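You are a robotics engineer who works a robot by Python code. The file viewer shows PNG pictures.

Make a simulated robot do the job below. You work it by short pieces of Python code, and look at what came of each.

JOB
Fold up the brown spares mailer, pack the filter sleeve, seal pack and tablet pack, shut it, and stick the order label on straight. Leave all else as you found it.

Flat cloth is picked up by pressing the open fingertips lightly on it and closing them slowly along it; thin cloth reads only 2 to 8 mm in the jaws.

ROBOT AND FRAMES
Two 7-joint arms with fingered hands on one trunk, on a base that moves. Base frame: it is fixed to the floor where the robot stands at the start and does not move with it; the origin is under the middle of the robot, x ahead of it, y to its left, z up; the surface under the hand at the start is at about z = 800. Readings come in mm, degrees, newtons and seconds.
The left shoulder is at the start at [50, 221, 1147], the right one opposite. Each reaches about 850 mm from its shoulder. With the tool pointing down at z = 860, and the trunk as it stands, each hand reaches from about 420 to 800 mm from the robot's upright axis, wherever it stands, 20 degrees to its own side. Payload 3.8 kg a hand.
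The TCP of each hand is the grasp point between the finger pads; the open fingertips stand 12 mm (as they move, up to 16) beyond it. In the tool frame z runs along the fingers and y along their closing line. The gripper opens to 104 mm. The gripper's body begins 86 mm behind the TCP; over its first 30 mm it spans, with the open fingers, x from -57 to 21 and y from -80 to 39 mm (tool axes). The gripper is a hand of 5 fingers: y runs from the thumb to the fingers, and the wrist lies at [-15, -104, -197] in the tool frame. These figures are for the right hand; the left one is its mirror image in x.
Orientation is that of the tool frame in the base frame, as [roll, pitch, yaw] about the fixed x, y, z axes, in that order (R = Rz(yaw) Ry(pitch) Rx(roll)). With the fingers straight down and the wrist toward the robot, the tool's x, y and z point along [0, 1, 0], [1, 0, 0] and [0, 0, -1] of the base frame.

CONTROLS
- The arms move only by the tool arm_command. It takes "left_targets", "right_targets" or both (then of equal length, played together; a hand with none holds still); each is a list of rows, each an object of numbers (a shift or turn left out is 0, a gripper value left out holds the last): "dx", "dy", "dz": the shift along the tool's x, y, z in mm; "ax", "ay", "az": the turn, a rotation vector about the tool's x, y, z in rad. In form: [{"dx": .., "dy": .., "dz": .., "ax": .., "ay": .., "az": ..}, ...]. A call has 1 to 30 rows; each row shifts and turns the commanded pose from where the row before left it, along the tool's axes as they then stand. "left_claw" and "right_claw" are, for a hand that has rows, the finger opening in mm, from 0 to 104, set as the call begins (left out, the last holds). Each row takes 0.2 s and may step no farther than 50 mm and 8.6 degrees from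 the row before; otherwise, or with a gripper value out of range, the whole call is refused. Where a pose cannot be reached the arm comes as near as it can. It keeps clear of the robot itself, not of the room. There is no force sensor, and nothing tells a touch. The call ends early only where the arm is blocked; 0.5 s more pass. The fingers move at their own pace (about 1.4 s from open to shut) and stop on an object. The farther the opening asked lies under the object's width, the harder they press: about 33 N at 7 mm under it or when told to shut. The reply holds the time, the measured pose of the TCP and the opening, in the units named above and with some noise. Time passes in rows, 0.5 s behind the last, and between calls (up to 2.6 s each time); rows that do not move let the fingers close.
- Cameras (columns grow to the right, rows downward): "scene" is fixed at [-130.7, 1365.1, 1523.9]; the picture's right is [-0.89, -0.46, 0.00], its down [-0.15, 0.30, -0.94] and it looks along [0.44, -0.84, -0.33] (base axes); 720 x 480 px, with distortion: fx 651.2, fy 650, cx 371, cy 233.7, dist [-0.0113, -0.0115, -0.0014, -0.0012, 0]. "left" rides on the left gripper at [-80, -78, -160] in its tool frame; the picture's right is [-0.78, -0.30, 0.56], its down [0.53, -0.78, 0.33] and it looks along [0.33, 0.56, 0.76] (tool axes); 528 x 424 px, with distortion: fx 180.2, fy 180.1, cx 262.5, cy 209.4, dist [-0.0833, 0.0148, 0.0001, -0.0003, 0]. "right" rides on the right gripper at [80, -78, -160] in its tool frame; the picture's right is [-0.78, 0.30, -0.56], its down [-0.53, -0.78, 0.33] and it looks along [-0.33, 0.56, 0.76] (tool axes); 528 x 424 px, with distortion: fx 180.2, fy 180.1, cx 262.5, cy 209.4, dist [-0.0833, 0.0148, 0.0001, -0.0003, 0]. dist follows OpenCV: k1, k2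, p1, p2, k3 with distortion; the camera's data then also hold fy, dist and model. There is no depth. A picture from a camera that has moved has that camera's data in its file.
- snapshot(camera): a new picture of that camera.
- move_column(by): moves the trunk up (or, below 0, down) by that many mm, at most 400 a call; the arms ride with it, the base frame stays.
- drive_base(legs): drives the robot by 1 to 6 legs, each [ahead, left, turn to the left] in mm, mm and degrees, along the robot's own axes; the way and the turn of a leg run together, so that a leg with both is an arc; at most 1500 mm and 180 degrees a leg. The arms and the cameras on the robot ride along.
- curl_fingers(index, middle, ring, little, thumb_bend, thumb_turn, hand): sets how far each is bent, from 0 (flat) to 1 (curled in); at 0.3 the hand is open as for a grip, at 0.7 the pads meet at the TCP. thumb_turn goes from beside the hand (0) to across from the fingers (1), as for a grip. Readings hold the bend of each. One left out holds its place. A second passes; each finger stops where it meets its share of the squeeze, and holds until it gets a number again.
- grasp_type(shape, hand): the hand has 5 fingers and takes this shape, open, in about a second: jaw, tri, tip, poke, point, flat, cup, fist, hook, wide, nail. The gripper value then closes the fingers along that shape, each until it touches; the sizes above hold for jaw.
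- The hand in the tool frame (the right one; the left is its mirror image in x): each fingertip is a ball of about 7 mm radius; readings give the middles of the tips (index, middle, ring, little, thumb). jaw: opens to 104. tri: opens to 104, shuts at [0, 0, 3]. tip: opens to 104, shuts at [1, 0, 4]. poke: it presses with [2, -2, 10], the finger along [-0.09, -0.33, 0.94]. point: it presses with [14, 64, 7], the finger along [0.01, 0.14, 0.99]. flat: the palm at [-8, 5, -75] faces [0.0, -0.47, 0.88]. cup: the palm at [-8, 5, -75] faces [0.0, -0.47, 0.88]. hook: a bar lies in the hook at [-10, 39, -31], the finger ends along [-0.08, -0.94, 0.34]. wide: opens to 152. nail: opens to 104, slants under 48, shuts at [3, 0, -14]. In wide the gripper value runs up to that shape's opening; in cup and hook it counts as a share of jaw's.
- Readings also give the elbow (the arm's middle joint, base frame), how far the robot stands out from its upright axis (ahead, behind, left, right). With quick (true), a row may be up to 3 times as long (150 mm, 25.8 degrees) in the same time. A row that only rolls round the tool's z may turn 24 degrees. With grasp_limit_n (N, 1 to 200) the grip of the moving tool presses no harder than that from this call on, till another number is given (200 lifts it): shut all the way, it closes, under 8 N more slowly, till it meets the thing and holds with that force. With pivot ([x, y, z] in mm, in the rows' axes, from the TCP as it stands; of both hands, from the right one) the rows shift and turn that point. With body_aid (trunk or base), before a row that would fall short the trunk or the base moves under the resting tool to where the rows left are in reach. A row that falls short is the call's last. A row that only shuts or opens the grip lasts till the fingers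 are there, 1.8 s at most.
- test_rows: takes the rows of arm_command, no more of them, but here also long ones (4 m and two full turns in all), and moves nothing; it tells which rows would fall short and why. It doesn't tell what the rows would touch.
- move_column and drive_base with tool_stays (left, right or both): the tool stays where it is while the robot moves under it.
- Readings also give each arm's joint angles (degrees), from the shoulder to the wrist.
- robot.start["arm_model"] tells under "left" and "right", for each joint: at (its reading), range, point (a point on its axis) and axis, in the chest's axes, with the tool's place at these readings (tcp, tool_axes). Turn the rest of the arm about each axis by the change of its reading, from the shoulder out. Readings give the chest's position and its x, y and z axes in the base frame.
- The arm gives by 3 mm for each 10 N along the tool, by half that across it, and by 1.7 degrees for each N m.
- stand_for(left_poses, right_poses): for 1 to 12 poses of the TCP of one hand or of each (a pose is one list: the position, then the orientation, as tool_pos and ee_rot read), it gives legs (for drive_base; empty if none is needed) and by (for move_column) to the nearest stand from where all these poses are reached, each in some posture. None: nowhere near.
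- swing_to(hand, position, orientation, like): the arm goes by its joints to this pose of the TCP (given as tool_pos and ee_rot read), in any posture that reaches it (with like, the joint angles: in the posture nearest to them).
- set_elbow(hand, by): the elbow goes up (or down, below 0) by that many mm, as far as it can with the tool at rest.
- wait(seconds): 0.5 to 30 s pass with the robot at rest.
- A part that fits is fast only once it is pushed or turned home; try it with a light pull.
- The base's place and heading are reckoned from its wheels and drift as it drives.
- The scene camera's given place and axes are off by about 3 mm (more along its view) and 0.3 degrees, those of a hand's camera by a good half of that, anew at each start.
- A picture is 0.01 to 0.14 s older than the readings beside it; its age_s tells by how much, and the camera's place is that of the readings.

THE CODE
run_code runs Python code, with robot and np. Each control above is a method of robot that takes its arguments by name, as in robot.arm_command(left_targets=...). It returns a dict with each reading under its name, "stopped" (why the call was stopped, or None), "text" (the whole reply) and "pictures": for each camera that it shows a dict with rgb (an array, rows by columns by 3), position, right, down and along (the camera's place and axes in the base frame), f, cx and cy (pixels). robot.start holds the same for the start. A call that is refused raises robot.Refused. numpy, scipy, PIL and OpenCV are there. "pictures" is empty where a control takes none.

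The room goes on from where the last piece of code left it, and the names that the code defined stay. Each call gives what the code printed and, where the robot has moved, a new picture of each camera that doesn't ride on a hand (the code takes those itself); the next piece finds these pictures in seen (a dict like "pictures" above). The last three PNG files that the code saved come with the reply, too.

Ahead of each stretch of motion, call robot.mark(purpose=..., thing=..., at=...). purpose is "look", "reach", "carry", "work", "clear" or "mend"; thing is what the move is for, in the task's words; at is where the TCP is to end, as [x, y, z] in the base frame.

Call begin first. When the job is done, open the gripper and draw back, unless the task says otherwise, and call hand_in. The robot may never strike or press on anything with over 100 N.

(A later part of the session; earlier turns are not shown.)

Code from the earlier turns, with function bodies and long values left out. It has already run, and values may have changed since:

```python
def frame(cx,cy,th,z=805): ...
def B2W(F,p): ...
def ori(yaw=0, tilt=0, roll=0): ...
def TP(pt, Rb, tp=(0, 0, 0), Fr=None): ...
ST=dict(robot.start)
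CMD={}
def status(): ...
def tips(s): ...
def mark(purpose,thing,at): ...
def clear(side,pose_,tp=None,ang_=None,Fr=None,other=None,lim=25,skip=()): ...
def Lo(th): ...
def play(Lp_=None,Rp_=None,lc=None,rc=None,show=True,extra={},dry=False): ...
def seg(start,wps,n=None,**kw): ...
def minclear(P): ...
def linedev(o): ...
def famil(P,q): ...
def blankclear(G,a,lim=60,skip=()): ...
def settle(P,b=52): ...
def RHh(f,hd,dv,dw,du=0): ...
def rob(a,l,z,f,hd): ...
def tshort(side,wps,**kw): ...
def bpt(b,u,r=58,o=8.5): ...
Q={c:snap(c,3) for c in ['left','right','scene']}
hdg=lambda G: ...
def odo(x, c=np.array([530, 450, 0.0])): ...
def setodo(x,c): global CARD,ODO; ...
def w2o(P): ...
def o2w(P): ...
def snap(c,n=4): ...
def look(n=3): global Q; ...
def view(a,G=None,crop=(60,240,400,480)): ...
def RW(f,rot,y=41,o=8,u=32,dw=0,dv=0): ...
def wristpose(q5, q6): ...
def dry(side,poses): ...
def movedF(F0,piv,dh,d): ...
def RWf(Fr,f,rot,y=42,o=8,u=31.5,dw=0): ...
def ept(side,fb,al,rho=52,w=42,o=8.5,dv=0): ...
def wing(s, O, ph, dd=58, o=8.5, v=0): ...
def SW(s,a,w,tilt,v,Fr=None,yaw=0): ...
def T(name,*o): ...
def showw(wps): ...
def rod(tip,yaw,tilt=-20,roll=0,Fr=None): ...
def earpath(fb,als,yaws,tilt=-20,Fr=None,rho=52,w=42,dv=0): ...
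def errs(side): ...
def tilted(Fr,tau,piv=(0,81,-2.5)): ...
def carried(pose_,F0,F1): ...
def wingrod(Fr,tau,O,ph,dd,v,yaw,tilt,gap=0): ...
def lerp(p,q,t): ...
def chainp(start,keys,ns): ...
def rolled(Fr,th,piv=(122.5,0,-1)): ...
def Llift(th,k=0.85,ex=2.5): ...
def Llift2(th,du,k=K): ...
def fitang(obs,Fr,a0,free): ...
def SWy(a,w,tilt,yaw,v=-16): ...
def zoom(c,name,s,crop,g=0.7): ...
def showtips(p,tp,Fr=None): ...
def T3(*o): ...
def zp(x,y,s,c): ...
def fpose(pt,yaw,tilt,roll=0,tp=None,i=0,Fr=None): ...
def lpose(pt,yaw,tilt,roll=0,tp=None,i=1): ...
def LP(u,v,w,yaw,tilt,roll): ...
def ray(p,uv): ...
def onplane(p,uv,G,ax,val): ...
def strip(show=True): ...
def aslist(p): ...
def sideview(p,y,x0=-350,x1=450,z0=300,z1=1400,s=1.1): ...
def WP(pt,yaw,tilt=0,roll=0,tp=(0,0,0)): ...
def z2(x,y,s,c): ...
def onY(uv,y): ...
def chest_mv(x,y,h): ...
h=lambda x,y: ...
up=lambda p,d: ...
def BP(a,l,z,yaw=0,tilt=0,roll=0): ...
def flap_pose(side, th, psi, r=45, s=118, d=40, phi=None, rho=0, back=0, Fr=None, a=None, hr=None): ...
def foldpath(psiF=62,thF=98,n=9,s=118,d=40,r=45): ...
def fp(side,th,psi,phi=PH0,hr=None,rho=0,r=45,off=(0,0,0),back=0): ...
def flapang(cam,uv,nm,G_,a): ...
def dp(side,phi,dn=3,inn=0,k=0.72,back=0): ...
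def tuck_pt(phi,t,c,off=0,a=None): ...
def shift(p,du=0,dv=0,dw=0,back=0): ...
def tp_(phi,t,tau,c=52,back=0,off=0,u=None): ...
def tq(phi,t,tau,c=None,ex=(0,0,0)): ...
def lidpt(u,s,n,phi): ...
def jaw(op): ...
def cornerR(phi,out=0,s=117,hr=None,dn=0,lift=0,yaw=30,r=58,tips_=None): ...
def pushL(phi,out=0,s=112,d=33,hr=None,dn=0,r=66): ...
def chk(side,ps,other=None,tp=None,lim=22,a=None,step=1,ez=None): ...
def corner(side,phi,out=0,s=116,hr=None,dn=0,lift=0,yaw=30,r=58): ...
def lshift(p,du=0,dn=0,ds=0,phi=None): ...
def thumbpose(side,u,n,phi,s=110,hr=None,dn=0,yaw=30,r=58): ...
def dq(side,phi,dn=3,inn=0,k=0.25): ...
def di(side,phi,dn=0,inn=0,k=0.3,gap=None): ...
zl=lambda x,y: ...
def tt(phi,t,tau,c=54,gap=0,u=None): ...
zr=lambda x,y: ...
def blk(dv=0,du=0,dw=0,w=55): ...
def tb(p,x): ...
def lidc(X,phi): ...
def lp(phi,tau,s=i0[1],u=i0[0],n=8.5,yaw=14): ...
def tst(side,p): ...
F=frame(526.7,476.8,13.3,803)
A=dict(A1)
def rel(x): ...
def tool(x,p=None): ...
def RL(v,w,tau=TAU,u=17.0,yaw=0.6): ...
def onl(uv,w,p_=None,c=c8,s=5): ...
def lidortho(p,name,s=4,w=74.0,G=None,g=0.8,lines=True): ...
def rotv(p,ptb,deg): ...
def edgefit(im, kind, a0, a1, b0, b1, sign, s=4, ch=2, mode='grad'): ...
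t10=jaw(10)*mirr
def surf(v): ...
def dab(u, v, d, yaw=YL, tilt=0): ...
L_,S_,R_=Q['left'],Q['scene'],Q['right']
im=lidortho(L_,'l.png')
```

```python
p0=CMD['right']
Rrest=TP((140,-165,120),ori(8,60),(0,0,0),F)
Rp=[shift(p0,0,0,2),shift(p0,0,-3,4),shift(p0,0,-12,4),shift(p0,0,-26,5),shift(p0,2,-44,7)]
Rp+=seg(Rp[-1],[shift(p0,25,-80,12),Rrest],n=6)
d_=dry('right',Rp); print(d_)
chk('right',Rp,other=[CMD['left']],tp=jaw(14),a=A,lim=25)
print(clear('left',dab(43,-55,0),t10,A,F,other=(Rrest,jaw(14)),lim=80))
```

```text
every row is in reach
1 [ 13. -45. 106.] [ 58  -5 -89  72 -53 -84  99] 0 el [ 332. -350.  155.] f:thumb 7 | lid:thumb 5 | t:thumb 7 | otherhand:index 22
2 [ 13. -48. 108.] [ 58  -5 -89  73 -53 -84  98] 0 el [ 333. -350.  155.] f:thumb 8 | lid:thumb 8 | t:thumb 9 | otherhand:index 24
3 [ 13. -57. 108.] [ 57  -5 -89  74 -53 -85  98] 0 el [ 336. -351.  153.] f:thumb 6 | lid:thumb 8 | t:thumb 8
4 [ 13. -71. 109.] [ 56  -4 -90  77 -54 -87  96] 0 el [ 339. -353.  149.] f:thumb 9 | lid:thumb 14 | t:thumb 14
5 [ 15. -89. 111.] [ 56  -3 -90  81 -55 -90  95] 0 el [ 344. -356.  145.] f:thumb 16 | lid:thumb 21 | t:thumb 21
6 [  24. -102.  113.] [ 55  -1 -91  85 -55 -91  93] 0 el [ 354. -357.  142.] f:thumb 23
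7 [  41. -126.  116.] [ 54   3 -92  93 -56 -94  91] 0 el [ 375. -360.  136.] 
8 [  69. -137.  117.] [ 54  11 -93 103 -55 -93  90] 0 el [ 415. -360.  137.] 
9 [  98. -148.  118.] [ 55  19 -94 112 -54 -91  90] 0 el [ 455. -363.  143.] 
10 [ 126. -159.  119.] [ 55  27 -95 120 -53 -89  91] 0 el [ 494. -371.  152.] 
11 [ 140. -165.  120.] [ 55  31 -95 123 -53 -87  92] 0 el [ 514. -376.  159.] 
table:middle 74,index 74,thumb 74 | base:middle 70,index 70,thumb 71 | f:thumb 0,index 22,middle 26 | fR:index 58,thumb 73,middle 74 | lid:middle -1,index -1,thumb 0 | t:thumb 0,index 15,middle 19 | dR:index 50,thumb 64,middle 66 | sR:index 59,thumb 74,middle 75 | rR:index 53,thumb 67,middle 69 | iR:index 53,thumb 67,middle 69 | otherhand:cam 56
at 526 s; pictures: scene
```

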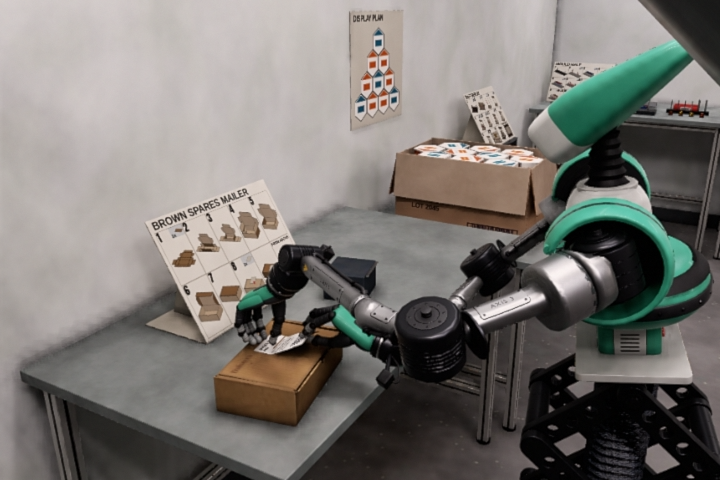

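```python
mark('clear','order label',Rrest[0])
play(None,Rp[:5],rc=14,show=False); status()
look(8); L_,S_,R_=Q['left'],Q['scene'],Q['right']
im=lidortho(L_,'l.png'); zoom('right','r.png',6,(140,150,320,310),0.6)
zoom('scene','s.png',9,(210,300,350,400),0.8)
```

```text
left box [ 4.8 34.2 93.6] err [0.5 0.6 0.4] aerr [ 0.3 -0.1 -0.1] w 11.3 elbow [147.3, 609.9, 1069.9] q [ 78.  39. -69.  81.  58. -61.  26.]
right box [ 17.6 -87.9 110.5] err [ 2.2  1.1 -0.8] aerr [ 0.1 -0.3 -0.1] w 17.9 elbow [261.7, 59.1, 946.1] q [ 55.  -3. -90.  81. -55. -89.  94.]
at 528 s; pictures: scene, l.png, r.png, s.png
```

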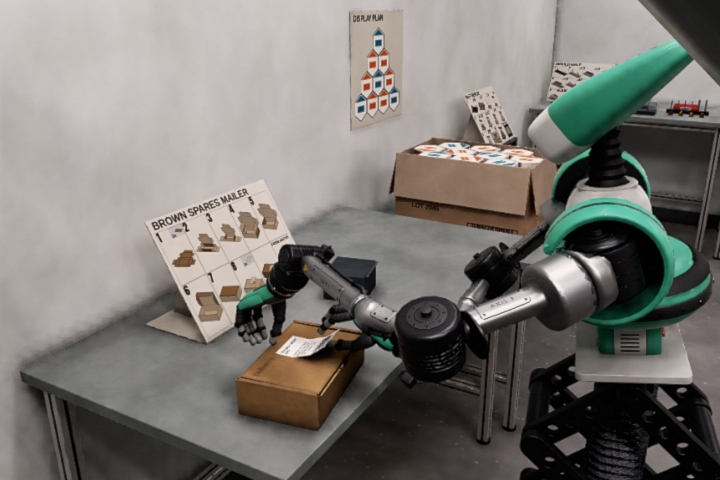

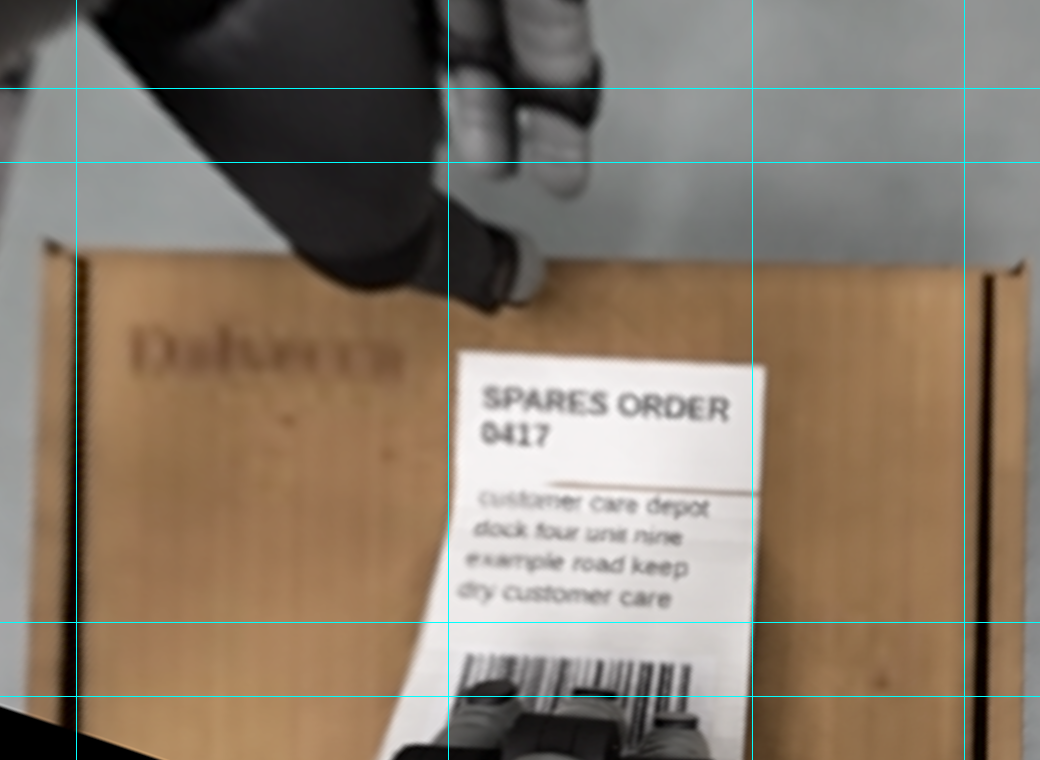

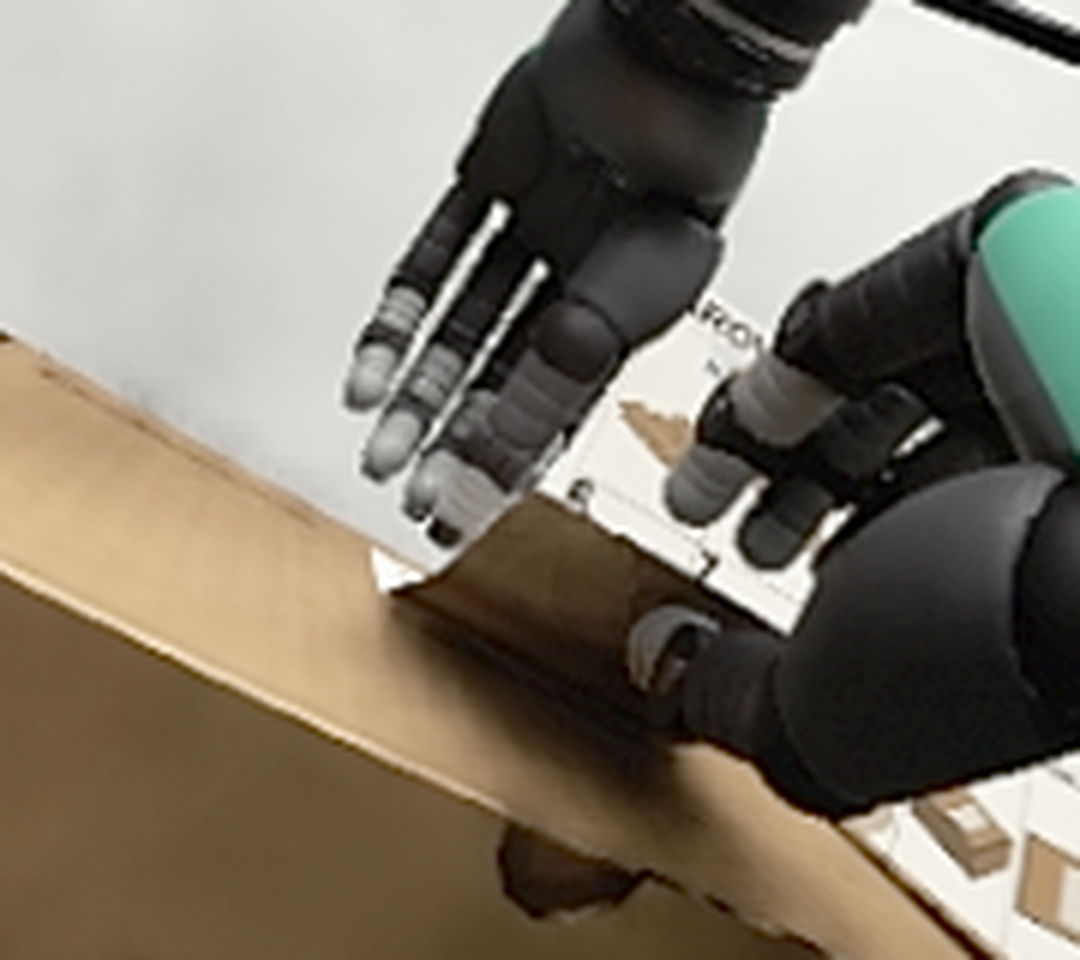

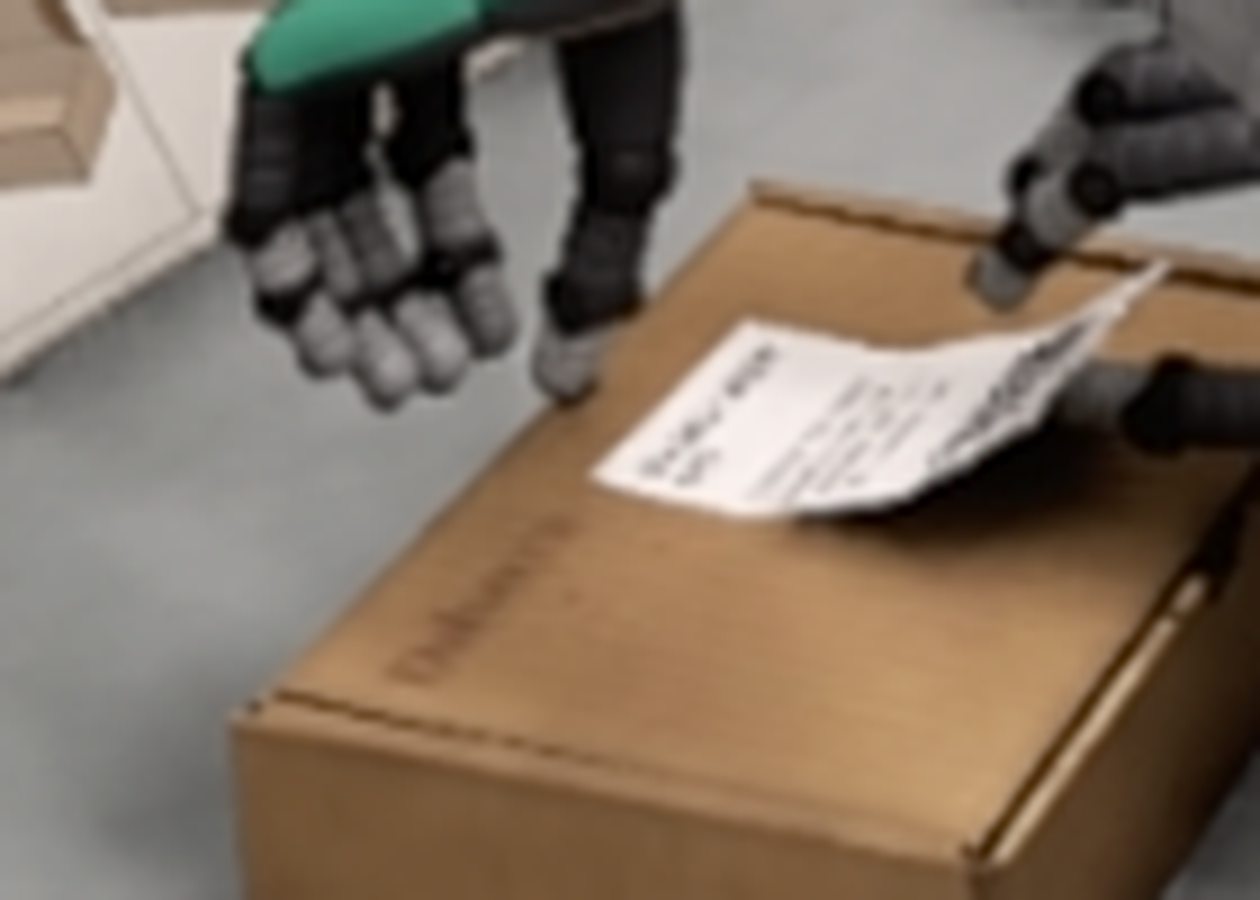

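```python
lg=edgefit(im,'v',-80,22,-118,-104,1,ch=0,mode='min'); rg=edgefit(im,'v',-85,20,110,123,1,ch=0,mode='min')
h1=edgefit(im,'h',20,108,22,36,1,ch=2); h0=edgefit(im,'h',-105,-62,26,38,1,ch=2)
print(lg,rg,h0,h1,'label far',edgefit(im,'h',-10,57,-2,12,-1))
rot=np.mean([lg[0],rg[0],np.degrees(np.arctan((h1[1]-h0[1])/(63.5+84)))])-0.15
cu=(lg[1]+rg[1])/2; vh=h0[1]+(h1[1]-h0[1])*(cu+84)/147.5
print(rot,cu,vh)
Fold=F
# gap middle measured at v=-30 ; hinge edge lies at v=75.4 in the box frame
a_=np.radians(rot); ev=np.array([-np.sin(a_),np.cos(a_)])
hp=np.array([cu,-30])+ev*(vh+30)/ev[1]; o=hp-ev*75.4
O=B2W(Fold,np.array([o[0],o[1],0])); F=frame(O[0],O[1],13.3+rot,803); print(O,13.3+rot)
im=lidortho(L_,'l.png')
print(tips('right'),tips('left'))
print('box corners',[np.round(B2W(F,np.array([u,-82,0])),0) for u in (-123,123)])
zoom('left','l2.png',2,None); zoom('right','r.png',2,None)
```

```text
(np.float64(-1.55), -111.2, 0.05) (np.float64(-1.13), 115.9, 0.02) (np.float64(-1.29), 32.5, 0.06) (np.float64(-0.8), 29.7, 0.15) label far (np.float64(-2.86), 5.4, 0.06)
-1.4058393590304166 2.3500000000000014 30.860813559322033
[483.8 464.6 803. ] 11.894160640969584
[[ 10.8 -33.4 120.7]
 [ 27.5 -33.6 121.4]
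 [ 43.7 -38.3 123.2]
 [ 58.3 -48.1 130.2]
 [ 16.3 -48.4  92.9]] [[  9.2  88.6  89.8]
 [ -7.   93.4  89.3]
 [-22.4  96.7  92.7]
 [-36.8 103.7 105.9]
 [ -2.1  66.2  89.8]]
box corners [array([378., 568., 803.]), array([429., 327., 803.])]
at 528 s; pictures: l.png, l2.png, r.png
```

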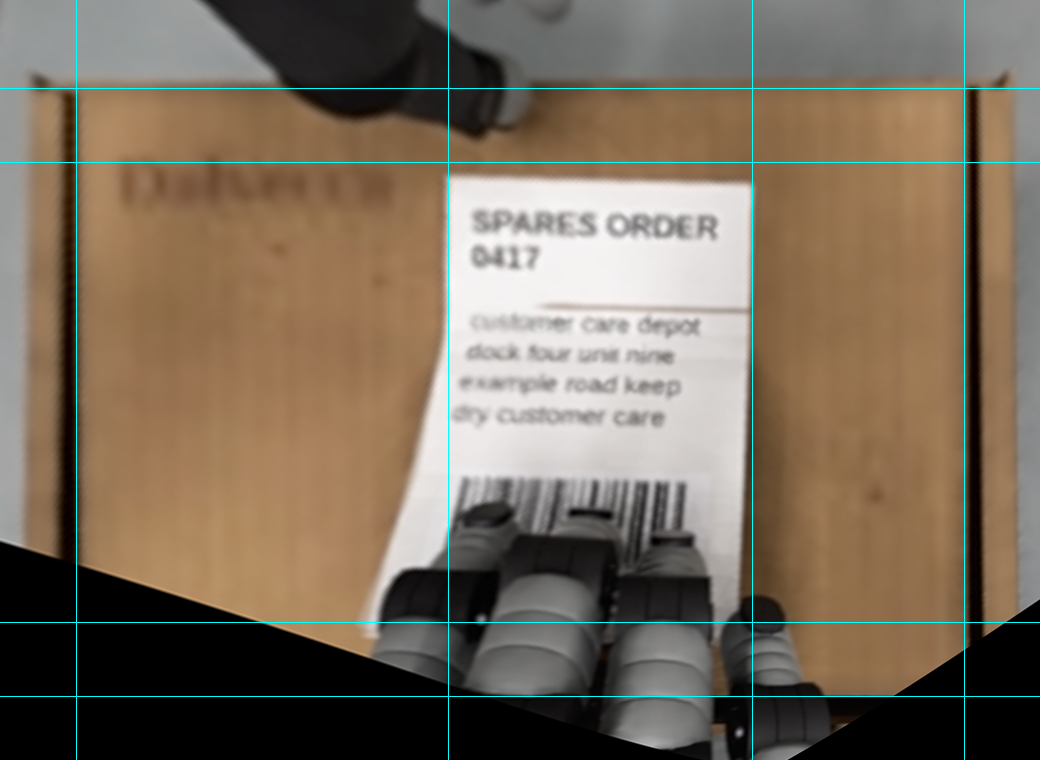

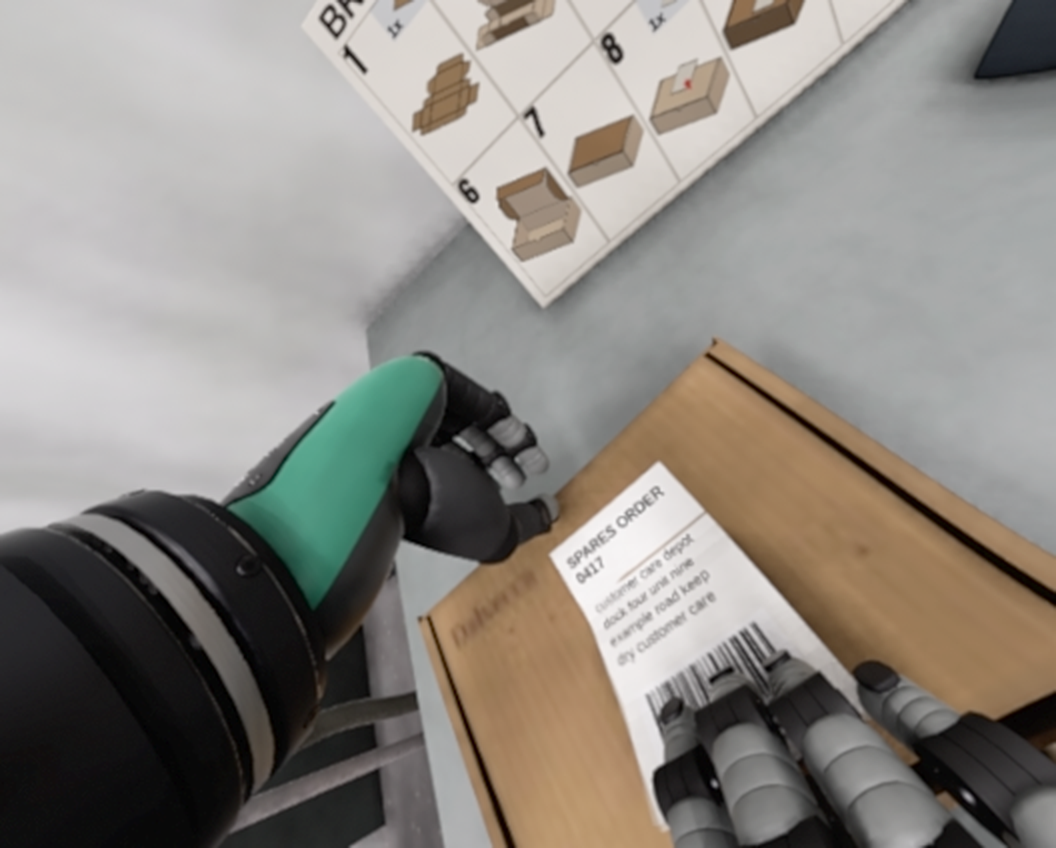

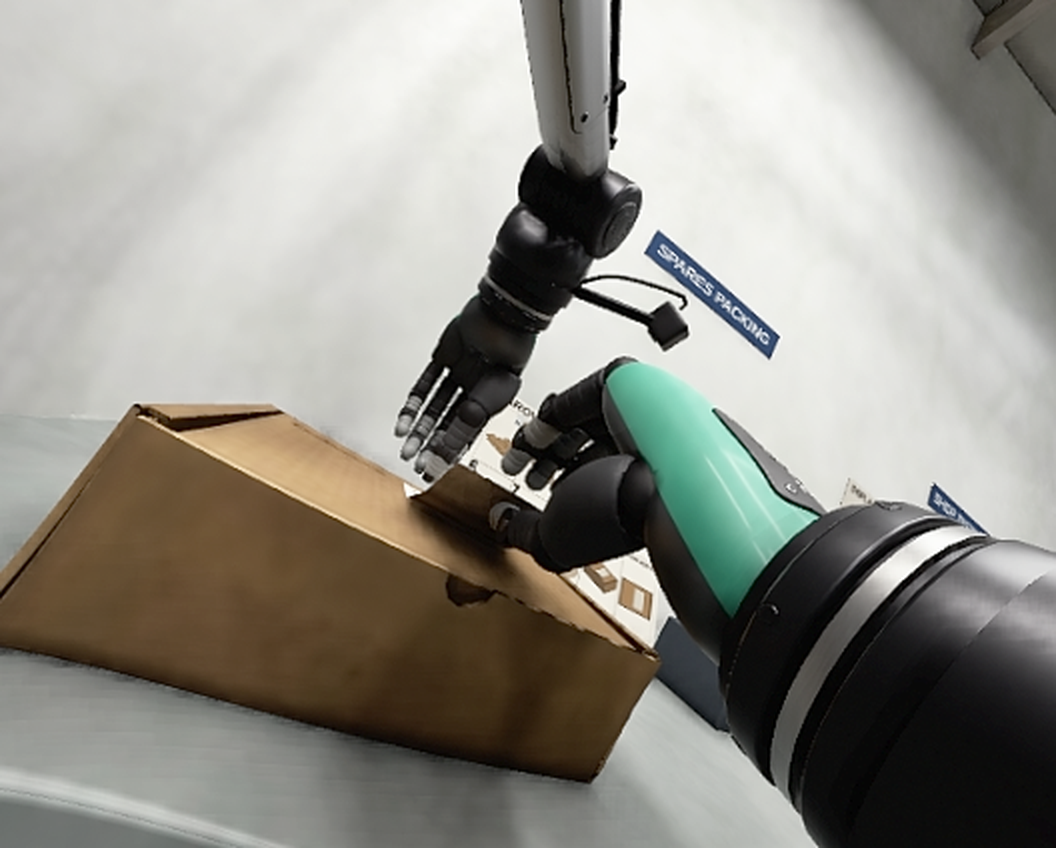

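```python
Lp=seg(CMD['left'],[dab(13,56,10),dab(16,45,6)],n=4)+[dab(16,44.5,1),dab(16,44.5,-2.5),dab(16,44.5,-2.5)]
print(dry('left',Lp))
chk('left',Lp,other=[CMD['right']],tp=t10,a=A,lim=40)
p0=CMD['right']
Rp=[shift(p0,0,-d,dz) for d,dz in ((3,0),(7,-0.5),(12,-1),(18,-1),(25,-1),(32,0))]
print(dry('right',Rp))
chk('right',Rp,other=[Lp[-1]],tp=jaw(17),a=A,lim=30)
```

```text
every row is in reach
1 [ 3. 71. 93.] [ 78  40 -69  83  58 -62  27] 0 el [-215. -303.  267.] b:index 10,middle 12,thumb 14 | lid:thumb 9,index 10,middle 12
2 [ 8. 55. 94.] [ 77  42 -69  88  57 -63  29] 0 el [-223. -310.  266.] b:middle 9,index 10,ring 13 | lid:middle 9,index 9,thumb 10
3 [13. 40. 93.] [ 76  44 -69  92  56 -63  31] 0 el [-230. -316.  265.] b:middle 16,ring 16,index 19 | lid:middle 8,index 8,thumb 9 | otherhand:thumb 25
4 [15. 33. 90.] [ 76  45 -69  94  55 -63  33] 0 el [-233. -319.  264.] b:middle 18,ring 19,index 22 | lid:middle 5,index 5,thumb 6 | otherhand:thumb 17,flange 37
5 [15. 32. 85.] [ 75  45 -69  94  55 -63  33] 0 el [-233. -320.  262.] b:middle 14,ring 15,index 19 | lid:middle 0,index 0,thumb 1 | otherhand:thumb 15,flange 33
6 [15. 32. 82.] [ 75  45 -70  94  55 -63  33] 0 el [-233. -320.  261.] b:middle 12,ring 13,index 16 | lid:middle -3,index -3,thumb -2 | otherhand:thumb 15,flange 30
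7 [15. 32. 82.] [ 75  45 -70  94  55 -63  33] 0 el [-233. -320.  261.] b:middle 12,ring 13,index 16 | lid:middle -3,index -3,thumb -2 | otherhand:thumb 15,flange 30
every row is in reach
1 [ 15. -47. 111.] [ 55  -3 -90  81 -55 -90  94] 0 el [ 350. -306.  142.] f:thumb 9 | lid:thumb 8 | t:thumb 9 | otherhand:index 17,middle 21
2 [ 15. -51. 111.] [ 55  -3 -90  82 -56 -90  94] 0 el [ 350. -307.  141.] f:thumb 7 | lid:thumb 8 | t:thumb 8 | otherhand:index 21,middle 25
3 [ 15. -56. 110.] [ 54  -3 -91  83 -56 -91  93] 0 el [ 351. -308.  140.] f:thumb 5 | lid:thumb 8 | t:thumb 8 | otherhand:index 26,middle 29
4 [ 15. -62. 110.] [ 54  -3 -91  84 -56 -91  93] 0 el [ 351. -309.  138.] f:thumb 5 | lid:thumb 9 | t:thumb 9
5 [ 15. -69. 110.] [ 53  -3 -91  85 -57 -92  93] 0 el [ 352. -310.  137.] f:thumb 7 | lid:thumb 12 | t:thumb 12
6 [ 15. -76. 111.] [ 53  -3 -92  86 -57 -93  92] 0 el [ 353. -312.  135.] f:thumb 11 | lid:thumb 15 | t:thumb 15
at 528 s; pictures: scene
```

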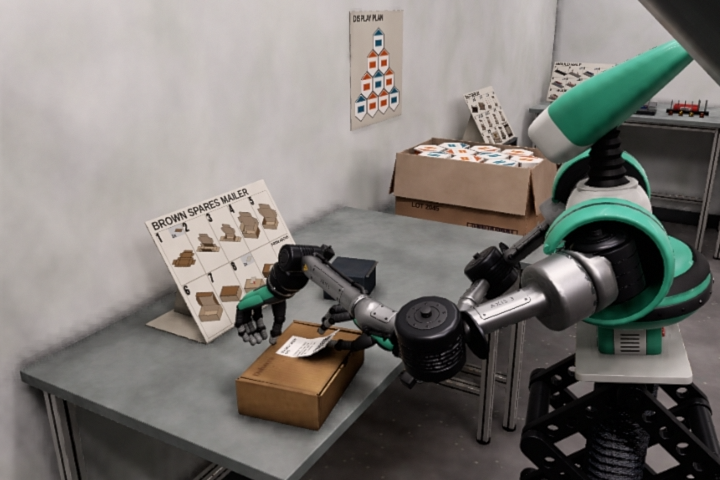

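```python
mark('work','order label, hold the stuck end down',Lp[-1][0])
play(Lp,None,show=False); status()
mark('clear','order label, free the thumb',Rp[-1][0])
play(None,Rp[:3],show=False); status()
look(6); L_,S_,R_=Q['left'],Q['scene'],Q['right']
print(ST['right_fingertips'])
im=lidortho(L_,'l.png'); zoom('right','r.png',6,(140,150,320,310),0.6)
zoom('scene','s.png',9,(235,300,375,400),0.8)
```

```text
left box [15.4 33.6 84.7] err [0.1 1.5 3. ] aerr [ 0.3 -0.3  0.1] w 11.2 elbow [122.4, 626.3, 1063.7] q [ 74.  45. -69.  94.  55. -62.  32.]
right box [ 16.6 -43.4 110.9] err [ 2.1  0.8 -0.4] aerr [ 0.1 -0.3 -0.1] w 14.3 elbow [261.7, 59.1, 946.1] q [ 55.  -3. -90.  81. -55. -89.  94.]
left box [14.8 34.4 83.5] err [-0.4  2.3  1.8] aerr [ 0.2 -0.5  0. ] w 10.4 elbow [122.4, 626.3, 1063.7] q [ 74.  45. -68.  94.  55. -63.  32.]
right box [ 16.2 -54.8 110.2] err [ 1.6  1.3 -0.1] aerr [ 0.2 -0.3 -0.1] w 14.3 elbow [253.9, 57.4, 943.0] q [ 54.  -3. -90.  82. -56. -90.  93.]
[[6.1, 13.3, 4.3], [-10.6, 13.9, 4.2], [-26.9, 13.6, -0.5], [-41.8, 15.9, -12.0], [0.7, -15.8, 2.5]]
at 531 s; pictures: scene, l.png, r.png, s.png
```

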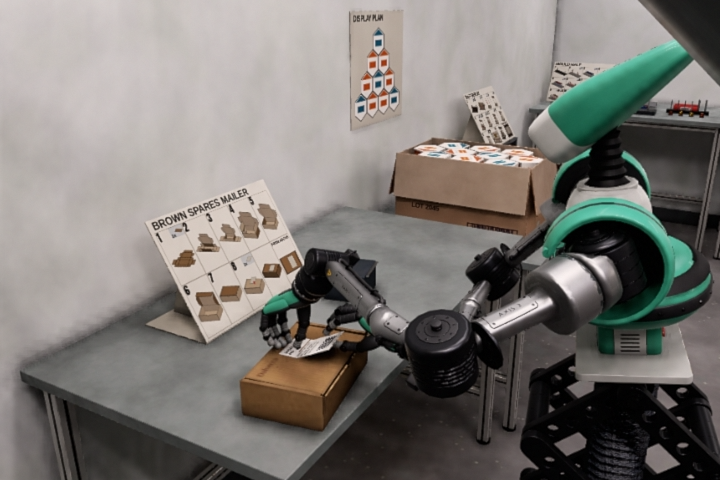

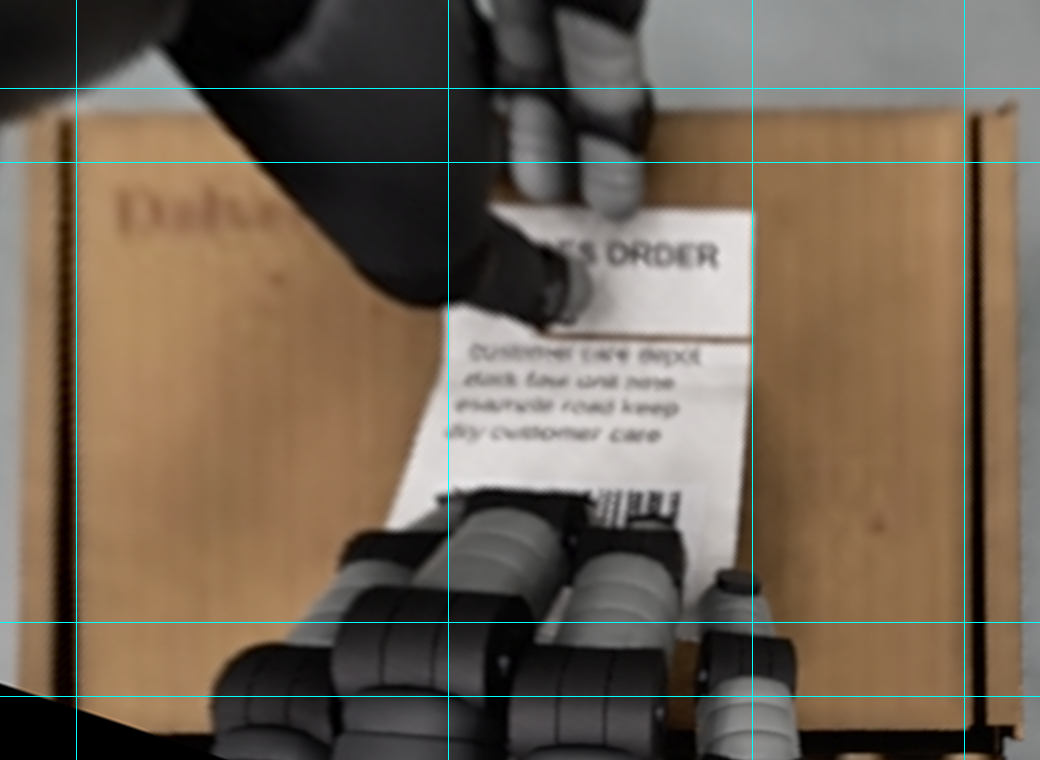

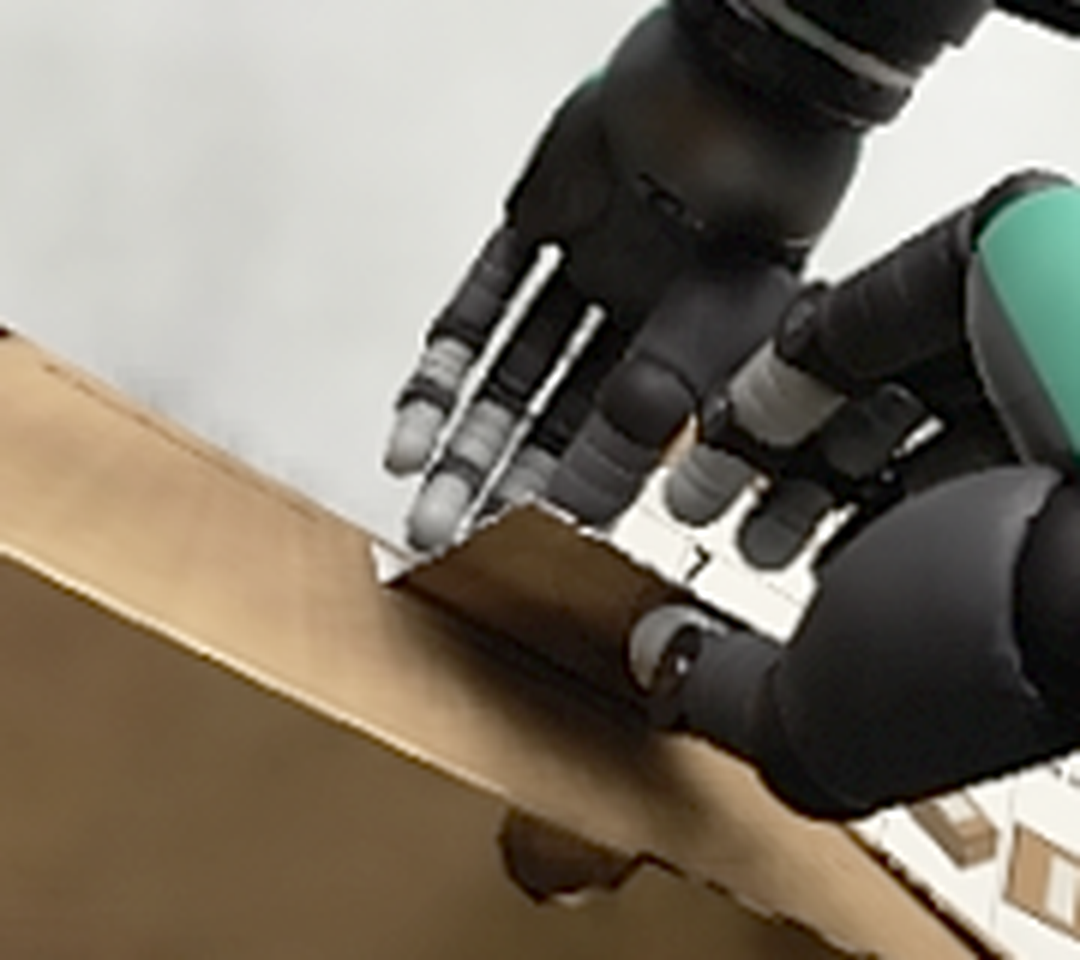

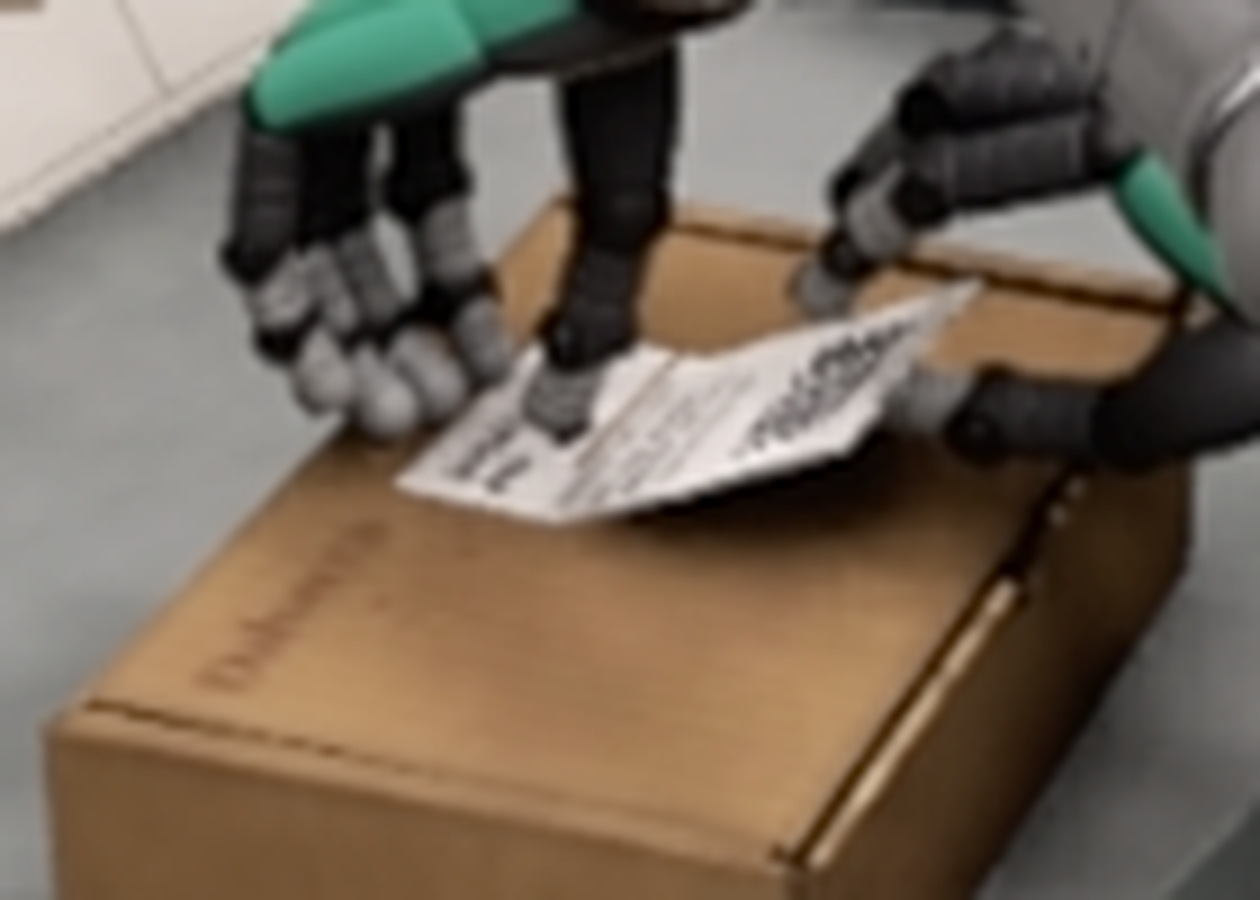

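```python
pl=CMD['left']
mark('mend','order label, hold the box down',shift(pl,0,0,-5.5)[0])
play([shift(pl,0,0,-3),shift(pl,0,0,-5.5),shift(pl,0,0,-5.5)],None,show=False); status()
p0=CMD['right']
Rp=[shift(p0,0,-d,0) for d in (2,4.5,7,10)]
mark('mend','order label, free the thumb',Rp[-1][0])
play(None,Rp,show=False); status()
look(6); L_,S_,R_=Q['left'],Q['scene'],Q['right']
print(ST['right_fingertips'],tips('left'))
im=lidortho(L_,'l.png'); zoom('right','r.png',6,(140,150,320,310),0.6)
zoom('scene','s.png',9,(235,300,375,400),0.8)
```

```text
left box [15.5 33.8 84.1] err [0.2 1.6 7.9] aerr [ 0.7 -0.5  0.1] w 11.2 elbow [118.5, 624.6, 1058.7] q [ 74.  45. -68.  94.  54. -62.  33.]
right box [ 16.5 -56.  110.5] err [2.  0.1 0.2] aerr [ 0.1 -0.2  0. ] w 14.7 elbow [253.9, 57.4, 943.0] q [ 54.  -3. -90.  82. -56. -90.  93.]
left box [15.8 33.5 84.4] err [0.5 1.4 8.2] aerr [ 0.7 -0.6  0.2] w 9.6 elbow [120.7, 627.8, 1061.9] q [ 74.  45. -68.  94.  54. -62.  33.]
right box [ 15.7 -66.1 109.3] err [ 1.2  0.1 -1. ] aerr [-0.  -0.3 -0.2] w 14.9 elbow [256.2, 58.4, 938.2] q [ 54.  -2. -92.  84. -56. -92.  93.]
[[6.1, 13.3, 4.3], [-10.6, 13.9, 4.2], [-26.9, 13.6, -0.5], [-41.8, 15.9, -12.0], [0.0, -14.9, 2.6]] [[ 24.   43.   81.3]
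 [  8.2  48.3  80.1]
 [ -7.2  51.9  83.4]
 [-21.6  58.1  96.6]
 [ 12.1  22.8  81.1]]
at 534 s; pictures: scene, l.png, r.png, s.png
```

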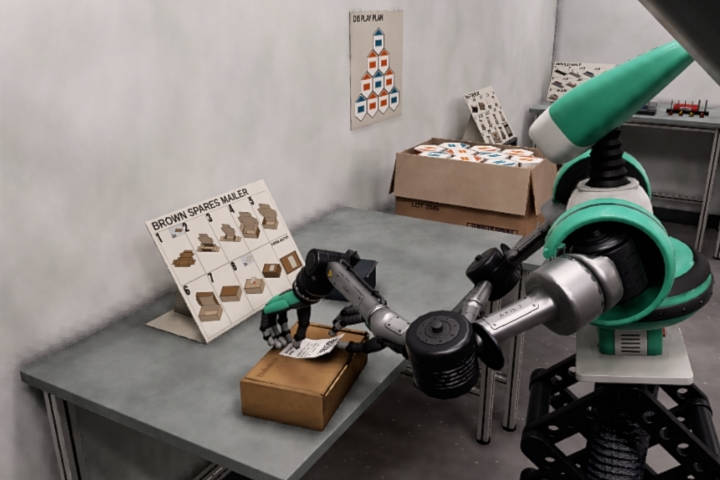

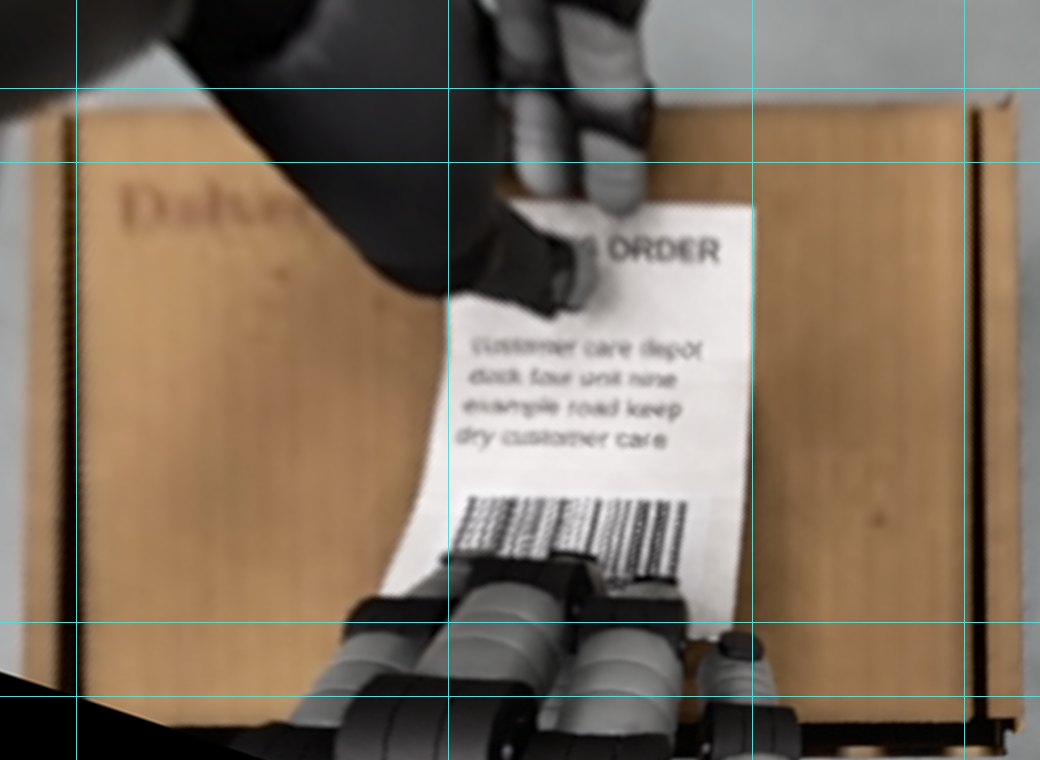

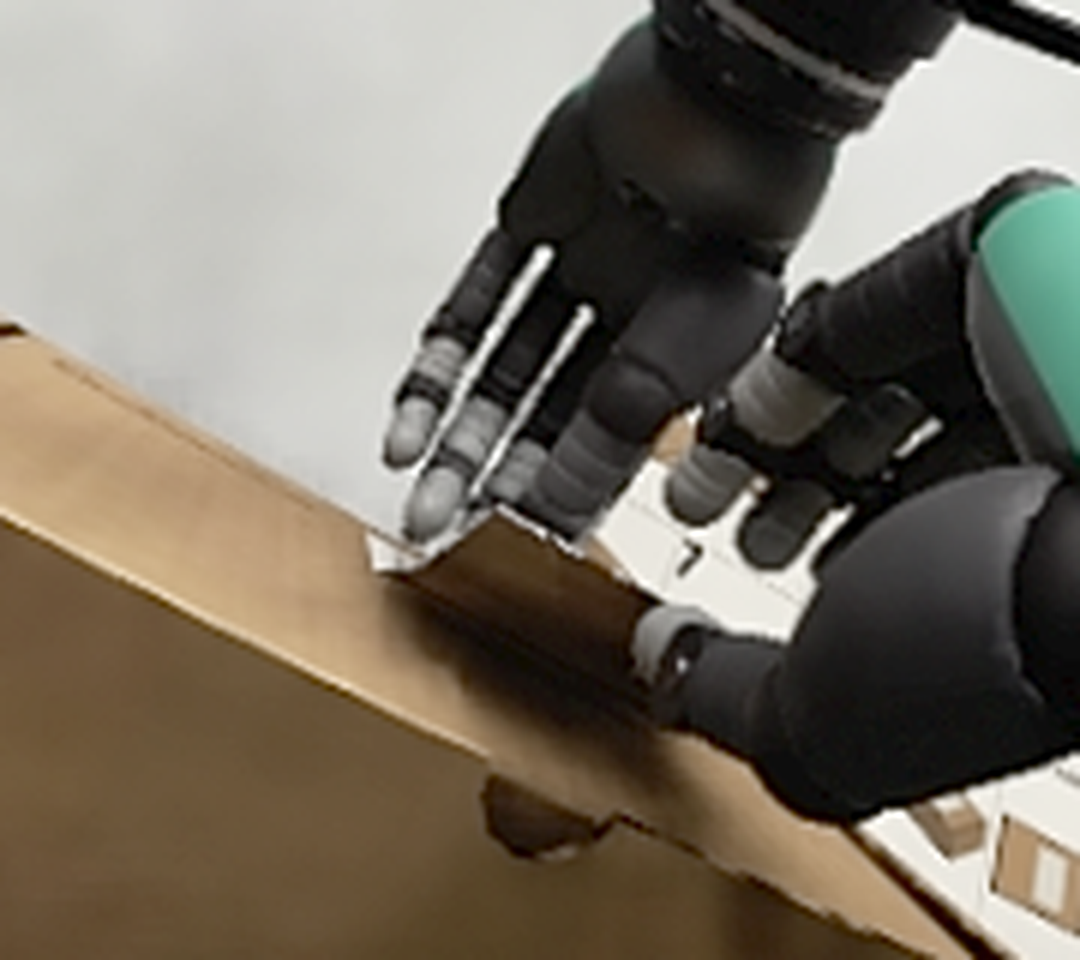

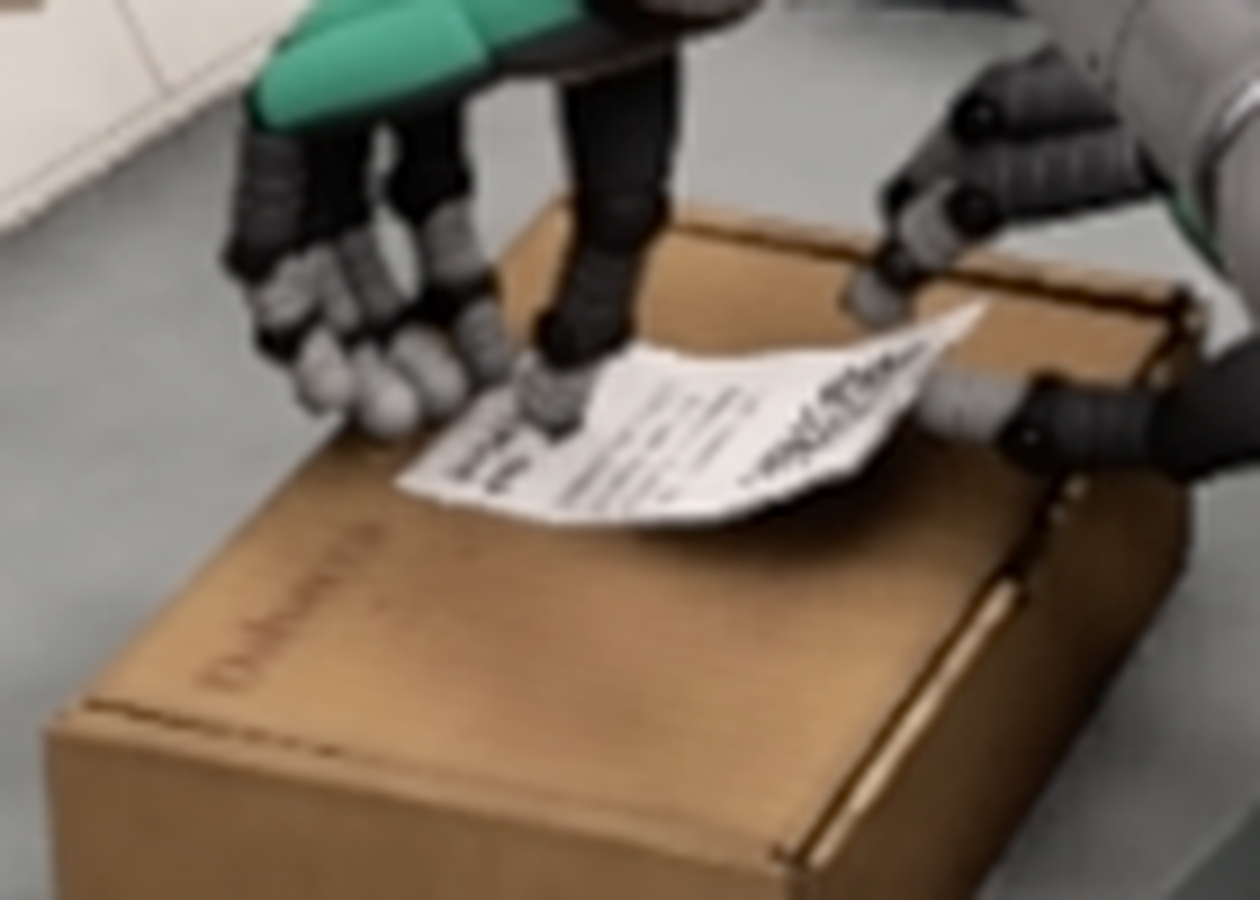

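```python
p0=CMD['right']
Rp=[shift(p0,0,-d,dz) for d,dz in ((5,0),(13,0),(24,1),(36,2))]
mark('clear','order label',Rp[-1][0])
play(None,Rp,show=False); status()
look(6); L_,S_,R_=Q['left'],Q['scene'],Q['right']
im=lidortho(L_,'l.png'); zoom('right','r.png',6,(140,150,320,310),0.6)
zoom('scene','s.png',9,(235,300,375,400),0.8)
```

```text
left box [15.4 34.2 84.9] err [0.1 2.1 8.7] aerr [ 0.8 -0.5  0.1] w 11.8 elbow [120.7, 627.8, 1061.9] q [ 74.  45. -68.  94.  54. -62.  33.]
right box [  15.  -100.7  112. ] err [ 0.4  1.5 -0.3] aerr [-0.  -0.3  0. ] w 14.9 elbow [238.6, 51.9, 925.7] q [ 50.  -2. -92.  89. -60. -94.  89.]
at 536 s; pictures: scene, l.png, r.png, s.png
```

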